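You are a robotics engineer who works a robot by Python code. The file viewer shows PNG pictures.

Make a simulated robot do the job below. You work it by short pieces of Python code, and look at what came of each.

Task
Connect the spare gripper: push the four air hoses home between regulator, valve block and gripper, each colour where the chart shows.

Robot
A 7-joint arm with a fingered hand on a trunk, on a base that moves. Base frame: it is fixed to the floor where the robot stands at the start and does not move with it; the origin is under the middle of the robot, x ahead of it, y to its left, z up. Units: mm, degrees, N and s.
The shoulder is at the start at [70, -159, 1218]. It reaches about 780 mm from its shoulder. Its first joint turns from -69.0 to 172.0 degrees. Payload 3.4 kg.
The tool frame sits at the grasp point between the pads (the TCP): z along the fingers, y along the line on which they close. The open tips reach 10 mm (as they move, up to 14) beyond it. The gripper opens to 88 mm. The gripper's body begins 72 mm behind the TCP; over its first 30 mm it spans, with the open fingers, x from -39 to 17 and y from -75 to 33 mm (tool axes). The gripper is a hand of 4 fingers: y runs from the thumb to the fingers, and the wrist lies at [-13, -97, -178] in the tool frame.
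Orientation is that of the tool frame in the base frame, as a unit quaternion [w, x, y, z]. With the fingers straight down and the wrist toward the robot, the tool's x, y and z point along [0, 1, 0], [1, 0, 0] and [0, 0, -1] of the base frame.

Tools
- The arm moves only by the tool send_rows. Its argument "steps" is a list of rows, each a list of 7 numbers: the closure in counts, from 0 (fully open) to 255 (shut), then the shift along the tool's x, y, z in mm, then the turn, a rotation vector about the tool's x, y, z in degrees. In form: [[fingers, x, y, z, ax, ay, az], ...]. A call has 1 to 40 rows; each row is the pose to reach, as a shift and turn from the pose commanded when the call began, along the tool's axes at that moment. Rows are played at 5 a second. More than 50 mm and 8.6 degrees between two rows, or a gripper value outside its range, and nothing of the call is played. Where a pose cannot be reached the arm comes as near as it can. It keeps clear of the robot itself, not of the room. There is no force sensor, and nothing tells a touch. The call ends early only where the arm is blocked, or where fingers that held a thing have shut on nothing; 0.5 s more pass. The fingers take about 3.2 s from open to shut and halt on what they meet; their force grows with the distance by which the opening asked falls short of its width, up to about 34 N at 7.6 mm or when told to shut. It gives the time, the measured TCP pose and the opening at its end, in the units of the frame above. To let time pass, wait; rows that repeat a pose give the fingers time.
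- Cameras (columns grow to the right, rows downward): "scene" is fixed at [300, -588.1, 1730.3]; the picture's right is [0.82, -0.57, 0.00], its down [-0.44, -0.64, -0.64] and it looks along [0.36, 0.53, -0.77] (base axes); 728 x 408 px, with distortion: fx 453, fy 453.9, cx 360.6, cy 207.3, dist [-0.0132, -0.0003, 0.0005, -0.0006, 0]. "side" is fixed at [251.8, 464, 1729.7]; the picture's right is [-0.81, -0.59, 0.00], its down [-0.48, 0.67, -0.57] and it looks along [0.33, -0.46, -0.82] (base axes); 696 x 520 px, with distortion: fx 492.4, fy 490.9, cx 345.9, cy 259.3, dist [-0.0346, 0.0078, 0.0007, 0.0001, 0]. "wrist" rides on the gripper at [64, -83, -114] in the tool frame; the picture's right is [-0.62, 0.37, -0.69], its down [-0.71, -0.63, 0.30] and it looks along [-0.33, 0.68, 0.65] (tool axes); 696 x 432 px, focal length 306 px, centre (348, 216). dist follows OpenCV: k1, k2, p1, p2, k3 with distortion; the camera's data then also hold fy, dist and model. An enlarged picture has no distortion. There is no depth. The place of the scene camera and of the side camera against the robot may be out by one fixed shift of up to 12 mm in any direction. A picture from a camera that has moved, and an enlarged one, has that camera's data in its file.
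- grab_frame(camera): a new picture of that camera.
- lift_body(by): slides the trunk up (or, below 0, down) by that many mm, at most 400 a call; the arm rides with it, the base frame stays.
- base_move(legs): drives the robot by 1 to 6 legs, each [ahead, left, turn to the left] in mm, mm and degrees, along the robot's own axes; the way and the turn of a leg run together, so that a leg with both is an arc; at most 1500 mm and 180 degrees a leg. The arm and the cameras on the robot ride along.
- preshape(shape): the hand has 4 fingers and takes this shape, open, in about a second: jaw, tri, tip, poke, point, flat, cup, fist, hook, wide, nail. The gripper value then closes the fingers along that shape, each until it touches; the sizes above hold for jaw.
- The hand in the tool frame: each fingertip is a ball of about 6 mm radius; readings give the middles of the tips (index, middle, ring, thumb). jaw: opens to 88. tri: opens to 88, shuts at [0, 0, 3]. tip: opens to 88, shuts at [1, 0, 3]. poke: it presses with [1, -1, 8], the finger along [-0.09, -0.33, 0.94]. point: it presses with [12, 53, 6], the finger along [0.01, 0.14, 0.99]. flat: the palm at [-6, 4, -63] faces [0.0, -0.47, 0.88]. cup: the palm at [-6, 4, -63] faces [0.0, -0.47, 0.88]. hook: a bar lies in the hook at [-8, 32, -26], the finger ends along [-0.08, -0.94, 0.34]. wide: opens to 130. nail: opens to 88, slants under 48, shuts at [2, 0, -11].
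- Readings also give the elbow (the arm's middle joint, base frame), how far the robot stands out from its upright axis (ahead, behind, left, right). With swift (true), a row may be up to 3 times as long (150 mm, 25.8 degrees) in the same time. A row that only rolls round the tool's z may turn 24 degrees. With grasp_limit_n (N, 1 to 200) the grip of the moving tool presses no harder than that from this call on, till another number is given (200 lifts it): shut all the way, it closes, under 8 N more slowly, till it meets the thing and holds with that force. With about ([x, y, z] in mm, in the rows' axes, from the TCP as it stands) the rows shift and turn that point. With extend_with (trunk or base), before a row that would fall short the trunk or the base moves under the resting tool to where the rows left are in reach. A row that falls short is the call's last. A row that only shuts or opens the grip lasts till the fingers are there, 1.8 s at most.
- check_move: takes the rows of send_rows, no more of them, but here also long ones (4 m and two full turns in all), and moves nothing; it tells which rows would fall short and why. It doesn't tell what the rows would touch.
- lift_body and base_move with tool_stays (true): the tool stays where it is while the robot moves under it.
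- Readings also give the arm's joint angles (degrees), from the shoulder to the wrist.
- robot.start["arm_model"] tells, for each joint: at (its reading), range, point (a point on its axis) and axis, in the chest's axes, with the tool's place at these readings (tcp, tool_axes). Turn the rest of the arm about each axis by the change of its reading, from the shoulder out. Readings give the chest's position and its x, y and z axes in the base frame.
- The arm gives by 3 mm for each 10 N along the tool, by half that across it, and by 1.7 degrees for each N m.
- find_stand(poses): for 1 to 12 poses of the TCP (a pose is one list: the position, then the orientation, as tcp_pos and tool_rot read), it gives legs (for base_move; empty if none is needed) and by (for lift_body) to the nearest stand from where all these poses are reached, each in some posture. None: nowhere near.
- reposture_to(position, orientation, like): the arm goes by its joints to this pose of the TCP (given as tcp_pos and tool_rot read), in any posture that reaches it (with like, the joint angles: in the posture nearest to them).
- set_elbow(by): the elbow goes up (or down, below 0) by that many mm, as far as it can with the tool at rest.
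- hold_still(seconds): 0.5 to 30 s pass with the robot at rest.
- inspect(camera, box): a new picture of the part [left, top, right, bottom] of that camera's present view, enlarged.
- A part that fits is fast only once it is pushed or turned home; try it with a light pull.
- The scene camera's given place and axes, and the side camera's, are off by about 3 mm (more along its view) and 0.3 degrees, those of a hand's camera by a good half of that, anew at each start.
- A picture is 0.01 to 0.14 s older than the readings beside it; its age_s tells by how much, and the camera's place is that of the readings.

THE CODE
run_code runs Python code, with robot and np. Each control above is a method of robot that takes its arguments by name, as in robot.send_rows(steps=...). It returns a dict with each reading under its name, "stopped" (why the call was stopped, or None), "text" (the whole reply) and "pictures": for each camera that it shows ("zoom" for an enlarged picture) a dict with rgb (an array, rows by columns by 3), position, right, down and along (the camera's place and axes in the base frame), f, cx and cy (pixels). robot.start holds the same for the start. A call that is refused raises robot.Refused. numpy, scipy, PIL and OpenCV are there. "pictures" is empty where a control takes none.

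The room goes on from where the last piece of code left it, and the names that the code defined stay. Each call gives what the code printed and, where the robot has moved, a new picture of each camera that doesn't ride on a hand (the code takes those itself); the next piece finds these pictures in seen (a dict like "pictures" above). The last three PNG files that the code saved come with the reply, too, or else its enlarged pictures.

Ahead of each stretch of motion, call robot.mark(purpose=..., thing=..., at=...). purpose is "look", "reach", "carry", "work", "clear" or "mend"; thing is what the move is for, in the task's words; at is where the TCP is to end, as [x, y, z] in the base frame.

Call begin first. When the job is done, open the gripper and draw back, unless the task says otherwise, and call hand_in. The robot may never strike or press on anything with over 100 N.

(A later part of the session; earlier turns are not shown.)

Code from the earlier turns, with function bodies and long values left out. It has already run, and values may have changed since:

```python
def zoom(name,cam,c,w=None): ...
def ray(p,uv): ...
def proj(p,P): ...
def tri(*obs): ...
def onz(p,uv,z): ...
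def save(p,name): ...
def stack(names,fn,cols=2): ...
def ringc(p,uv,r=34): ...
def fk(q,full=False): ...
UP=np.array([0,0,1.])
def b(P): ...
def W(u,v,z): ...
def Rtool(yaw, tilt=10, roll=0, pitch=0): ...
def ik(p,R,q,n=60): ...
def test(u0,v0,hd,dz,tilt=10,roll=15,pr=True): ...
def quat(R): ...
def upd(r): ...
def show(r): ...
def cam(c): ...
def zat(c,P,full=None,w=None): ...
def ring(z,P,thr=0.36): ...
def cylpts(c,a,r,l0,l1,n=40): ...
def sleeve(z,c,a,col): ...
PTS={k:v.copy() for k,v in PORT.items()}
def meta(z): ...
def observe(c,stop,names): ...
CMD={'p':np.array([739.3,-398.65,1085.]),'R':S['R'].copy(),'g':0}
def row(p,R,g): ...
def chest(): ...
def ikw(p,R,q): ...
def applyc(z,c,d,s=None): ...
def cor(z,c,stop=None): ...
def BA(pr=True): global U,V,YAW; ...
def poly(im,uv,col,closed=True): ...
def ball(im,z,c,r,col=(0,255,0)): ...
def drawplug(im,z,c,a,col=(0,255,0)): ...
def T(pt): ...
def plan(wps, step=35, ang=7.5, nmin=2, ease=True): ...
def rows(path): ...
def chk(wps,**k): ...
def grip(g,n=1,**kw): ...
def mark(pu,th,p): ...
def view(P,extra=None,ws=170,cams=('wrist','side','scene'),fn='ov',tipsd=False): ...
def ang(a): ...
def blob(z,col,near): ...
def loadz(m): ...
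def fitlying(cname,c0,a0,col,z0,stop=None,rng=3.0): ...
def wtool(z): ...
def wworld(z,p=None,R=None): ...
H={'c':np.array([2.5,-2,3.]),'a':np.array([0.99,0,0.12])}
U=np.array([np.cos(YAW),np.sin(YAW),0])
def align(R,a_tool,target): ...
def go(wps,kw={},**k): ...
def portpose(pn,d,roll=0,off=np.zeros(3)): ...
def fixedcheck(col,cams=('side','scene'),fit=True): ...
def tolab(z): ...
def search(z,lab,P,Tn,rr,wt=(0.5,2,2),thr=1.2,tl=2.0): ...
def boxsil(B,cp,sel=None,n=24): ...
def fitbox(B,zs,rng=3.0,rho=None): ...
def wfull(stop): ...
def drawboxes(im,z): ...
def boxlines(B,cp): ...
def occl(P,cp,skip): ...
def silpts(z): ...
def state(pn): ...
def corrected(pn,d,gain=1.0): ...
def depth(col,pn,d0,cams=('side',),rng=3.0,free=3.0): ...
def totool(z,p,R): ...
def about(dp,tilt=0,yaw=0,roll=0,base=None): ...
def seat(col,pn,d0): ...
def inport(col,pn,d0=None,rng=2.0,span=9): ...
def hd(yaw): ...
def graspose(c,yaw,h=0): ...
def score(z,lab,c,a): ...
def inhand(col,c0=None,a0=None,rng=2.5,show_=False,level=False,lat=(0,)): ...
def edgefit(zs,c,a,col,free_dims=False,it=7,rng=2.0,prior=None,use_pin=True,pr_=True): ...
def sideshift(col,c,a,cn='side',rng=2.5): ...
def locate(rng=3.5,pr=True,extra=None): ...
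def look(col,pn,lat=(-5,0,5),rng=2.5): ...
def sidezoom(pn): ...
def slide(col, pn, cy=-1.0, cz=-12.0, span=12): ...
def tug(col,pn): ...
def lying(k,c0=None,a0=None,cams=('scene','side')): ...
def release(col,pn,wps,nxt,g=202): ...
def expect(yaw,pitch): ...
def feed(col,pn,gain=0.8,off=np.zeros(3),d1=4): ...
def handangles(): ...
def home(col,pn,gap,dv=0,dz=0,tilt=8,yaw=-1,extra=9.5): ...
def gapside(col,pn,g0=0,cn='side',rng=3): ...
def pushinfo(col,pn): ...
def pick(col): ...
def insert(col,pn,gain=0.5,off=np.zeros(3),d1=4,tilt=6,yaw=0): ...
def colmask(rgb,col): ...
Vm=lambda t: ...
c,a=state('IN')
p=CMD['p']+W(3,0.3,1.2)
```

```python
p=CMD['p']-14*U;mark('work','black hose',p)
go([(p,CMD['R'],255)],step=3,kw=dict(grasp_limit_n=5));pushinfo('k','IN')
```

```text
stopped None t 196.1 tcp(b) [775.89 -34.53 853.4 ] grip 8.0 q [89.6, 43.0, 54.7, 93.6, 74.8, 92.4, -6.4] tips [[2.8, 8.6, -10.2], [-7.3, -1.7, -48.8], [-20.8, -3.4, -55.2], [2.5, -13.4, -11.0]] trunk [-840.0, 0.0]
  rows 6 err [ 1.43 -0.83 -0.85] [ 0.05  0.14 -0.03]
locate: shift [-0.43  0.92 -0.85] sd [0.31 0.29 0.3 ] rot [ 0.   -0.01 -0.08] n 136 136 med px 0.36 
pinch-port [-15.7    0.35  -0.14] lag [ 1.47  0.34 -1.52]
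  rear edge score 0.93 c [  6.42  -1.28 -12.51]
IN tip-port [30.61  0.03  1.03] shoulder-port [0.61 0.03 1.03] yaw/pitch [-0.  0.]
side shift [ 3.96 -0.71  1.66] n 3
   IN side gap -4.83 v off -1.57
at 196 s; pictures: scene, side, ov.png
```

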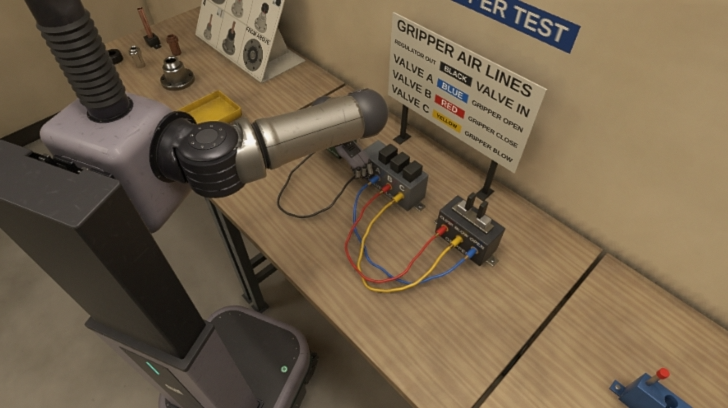

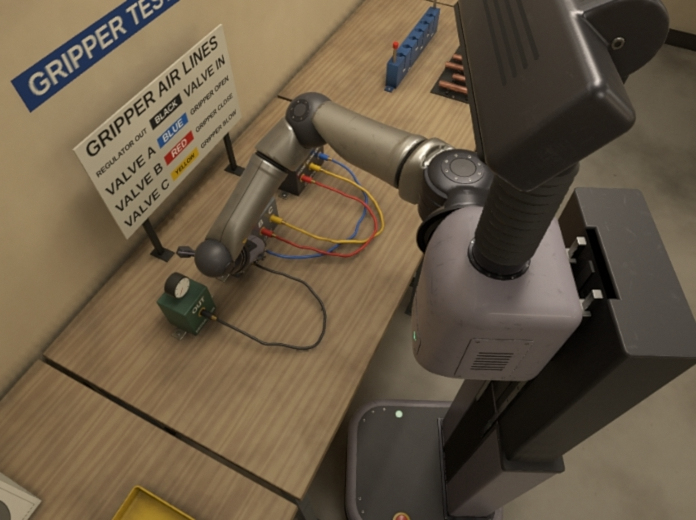

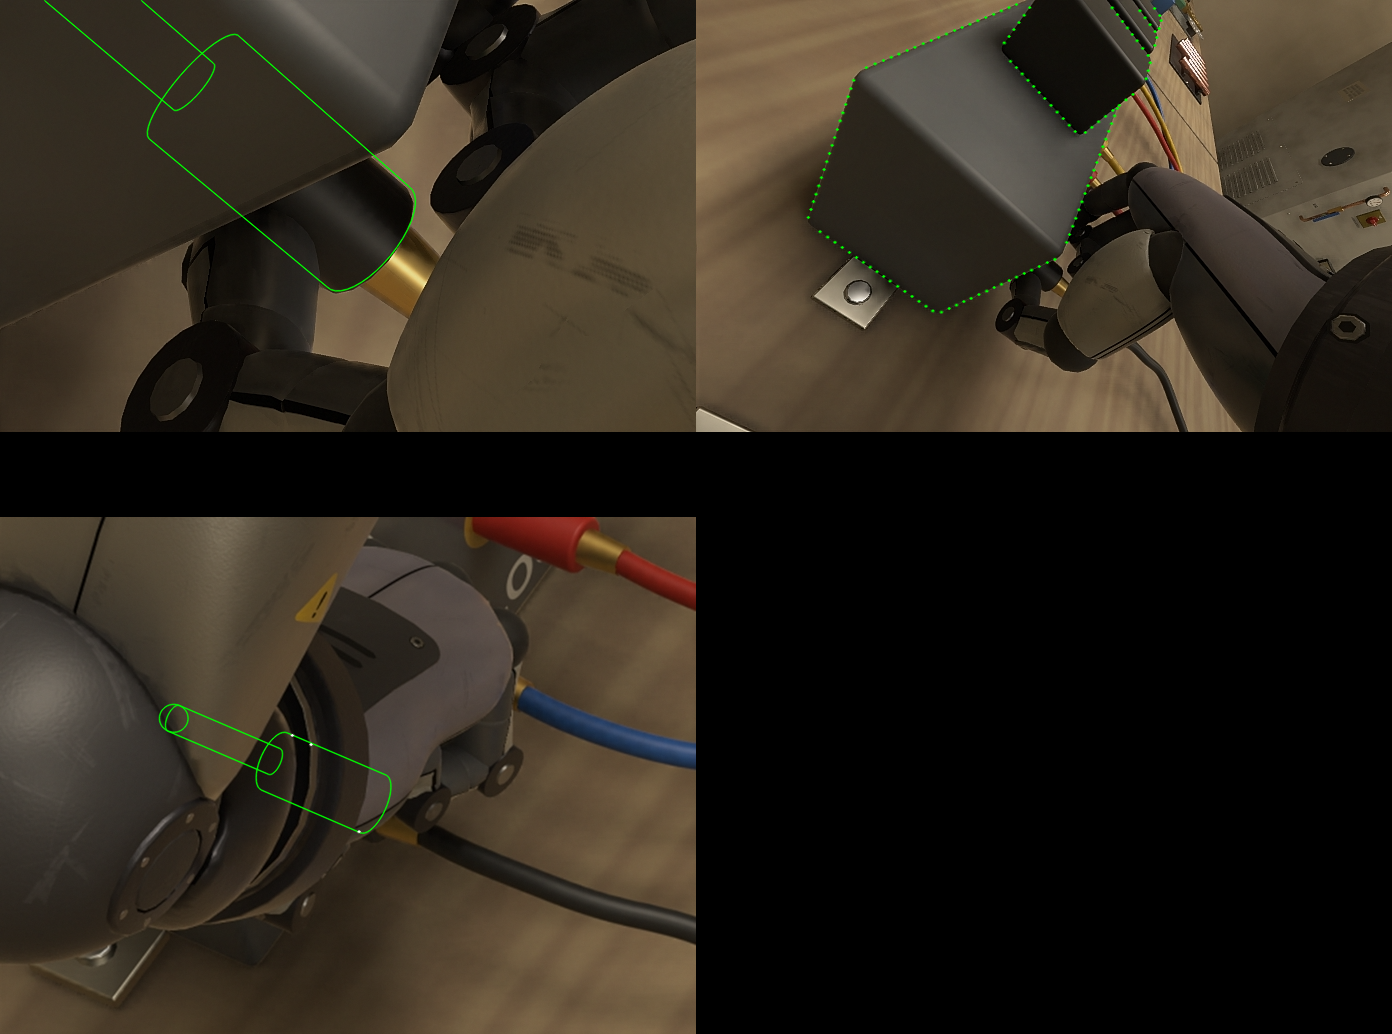

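```python
p0=CMD['p'].copy();R0=CMD['R'].copy()
wps=[(p0+24*UP-10*U,R0,198),(W(725,-38,920),R0,170),(W(650,-45,965),R0,60),(W(610,-50,985),R0,0)]
chk(wps)
print(robot.check_move(steps=rows(plan(wps)))['text'][:800])
print('cam',b(p0+R0@np.array([64,-83,-114])))
```

```text
16 rows: every row is in reach
every row is in reach
fingertips at the last pose, as now bent (base frame): [[613.0, 42.0, 994.0], [597.0, 53.0, 1032.0], [583.0, 52.0, 1036.0], [609.0, 64.0, 995.0]]
cam [829.56  51.67 971.12]
at 196 s; pictures: scene, side
```

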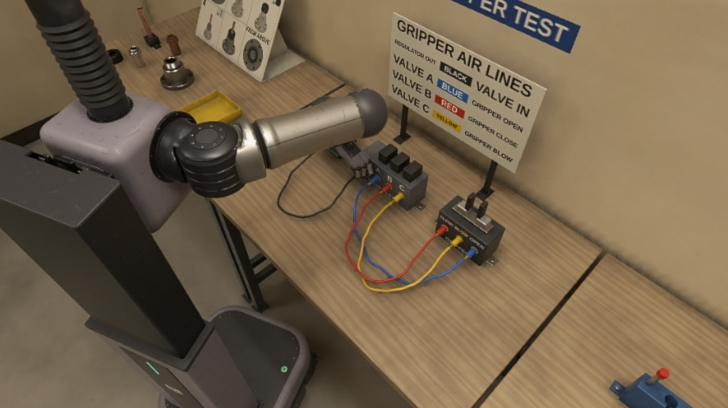

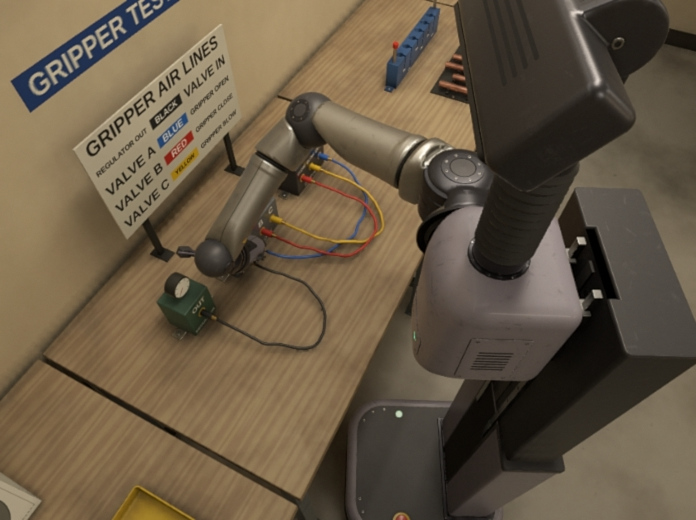

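```python
mark('clear','black hose',wps[-1][0])
grip(205)
go(wps)
ims=[]
for col,pn in [('k','OUT'),('k','IN'),('b','A'),('r','B'),('y','C'),('r','CLOSE'),('y','BLOW'),('b','OPEN')]:
    for cn in ('side','scene'):
        try:
            g,im=gapside(col,pn,0,cn=cn)
        except Exception as e: print(pn,cn,'fail',e)
ims=[zat('side',PTS['OUT']-10*U,w=60),zat('side',(PTS['A']+PTS['B'])/2-10*U,w=110),zat('scene',(PTS['A']+PTS['B'])/2-10*U,w=110),zat('scene',PTS['BLOW']-10*U,w=110)]
stack(ims,'final')
```

```text
stopped None t 197.5 tcp(b) [773.11 -33.56 853.6 ] grip 17.5 q [89.6, 43.1, 54.6, 93.9, 74.8, 92.5, -6.2] tips [[2.9, 15.3, -9.6], [-7.3, -3.4, -40.4], [-20.8, -4.9, -47.7], [1.7, -16.8, -11.0]] trunk [-840.0, 0.0]
  err [-1.35  0.14 -0.65]
stopped None t 200.9 tcp(b) [610.6  -51.16 984.7 ] grip 83.2 q [122.1, 49.6, 41.6, 140.9, 93.8, 98.9, 20.6] tips [[0.3, 49.0, 1.8], [-6.6, -2.5, -40.1], [-21.4, -6.0, -47.0], [-0.4, -49.6, 1.1]] trunk [-840.0, 0.0]
  rows 14 err [ 0.6  -1.16 -0.3 ] [ 0.05  0.13 -0.02]
side shift [ 0.01 -0.13  0.09] n 28
   OUT side gap -0.06 v off -0.16
scene shift [ 0.12 -0.05  0.04] n 22
   OUT scene gap -0.15 v off -0.02
side shift [0.38 0.03 0.1 ] n 28
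   IN side gap -0.43 v off -0.03
scene shift [0.29 0.24 0.31] n 27
   IN scene gap -0.5 v off 0.46
side shift [-0.02  0.2  -0.13] n 46
   A side gap 0.09 v off 0.27
scene shift [-0.09  0.15  0.04] n 46
   A scene gap 0.06 v off 0.18
side shift [2.54 0.16 0.68] n 16
   B side gap -2.9 v off -0.25
scene shift [0.26 0.01 0.15] n 46
   B scene gap -0.36 v off 0.1
side shift [ 0.03  0.03 -0.01] n 6
   C side gap -0.03 v off 0.04
scene shift [ 0.31 -0.16  0.08] n 36
   C scene gap -0.36 v off -0.12
side shift [0. 0. 0.] n 0
   CLOSE side gap 0.0 v off 0.0
scene shift [0.33 0.08 0.24] n 45
   CLOSE scene gap -0.49 v off 0.17
side shift [0. 0. 0.] n 0
   BLOW side gap 0.0 v off 0.0
scene shift [ 0.45 -0.02  0.25] n 36
   BLOW scene gap -0.62 v off 0.07
side shift [ 0.12  0.24 -0.11] n 21
   OPEN side gap -0.07 v off 0.34
scene shift [0.09 0.29 0.23] n 47
   OPEN scene gap -0.24 v off 0.36
Traceback (most recent call last):
  File "code97", line 11, in <module>
    stack(ims,'final')
    ~~~~~^^^^^^^^^^^^^
  File "code2", line 39, in stack
    H=max(i.shape[0] for i in ims);W=max(i.shape[1] for i in ims)
  File "code2", line 39, in <genexpr>
    H=max(i.shape[0] for i in ims);W=max(i.shape[1] for i in ims)
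          ^^^^^^^
AttributeError: 'dict' object has no attribute 'shape'
at 201 s; pictures: scene, side, 789_zoom.png, 791_zoom.png, 793_zoom.png
```

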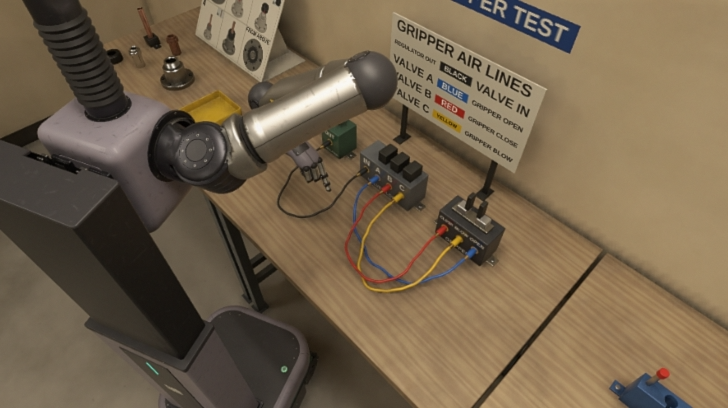

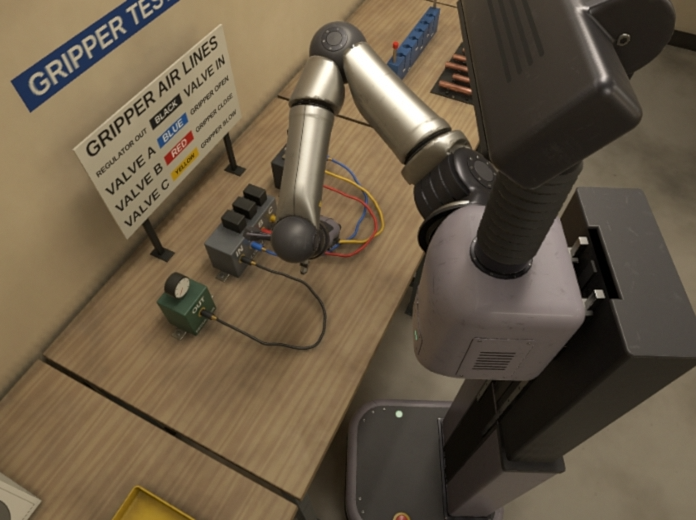

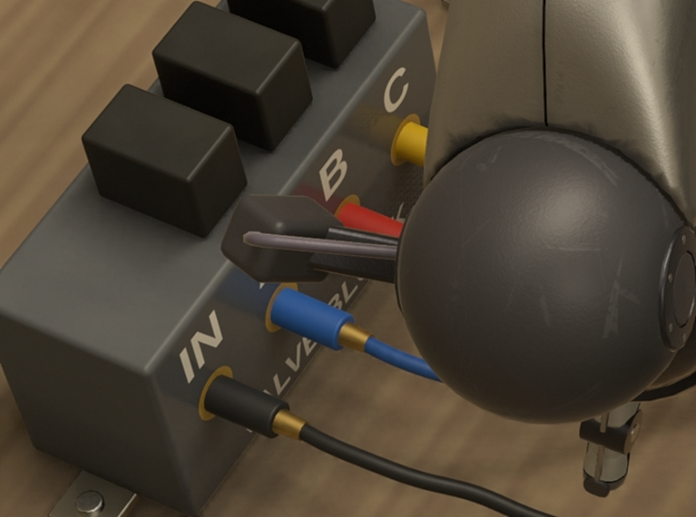

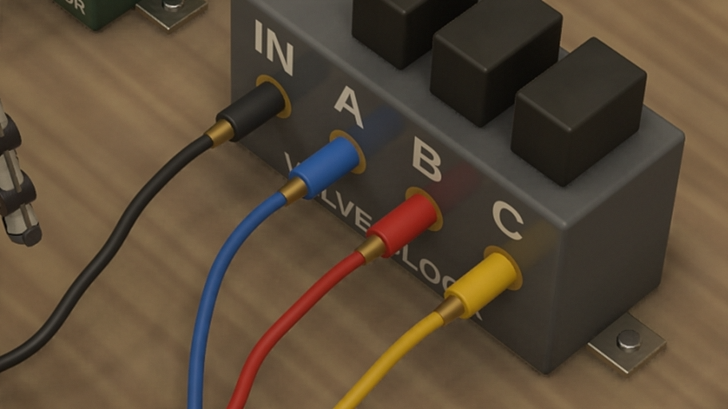

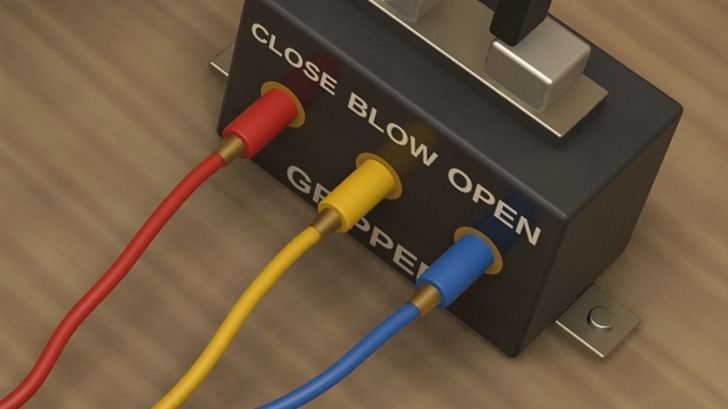

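```python
a=zat('side',PTS['OUT']-10*U,w=80)['rgb']
c=robot.inspect(camera='scene',box=[370,0,690,180])['pictures']['zoom']['rgb']
stack([a,c],'final')
```

```text
at 201 s; pictures: final.png
```

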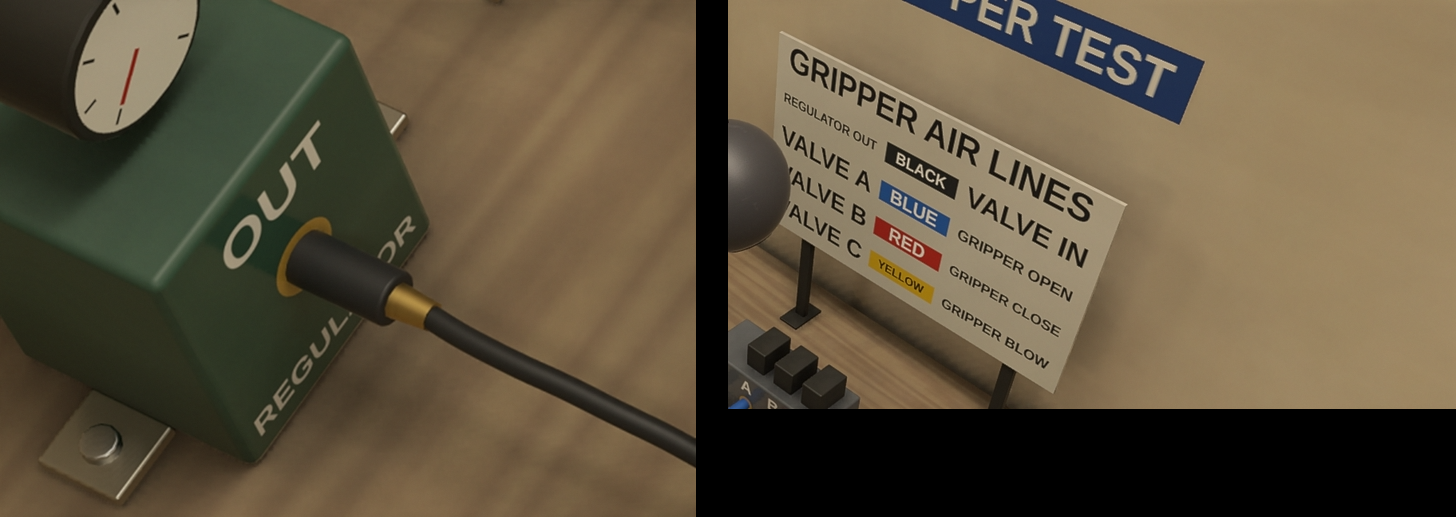

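Request:
hand_in()

```text
Handed in.
```

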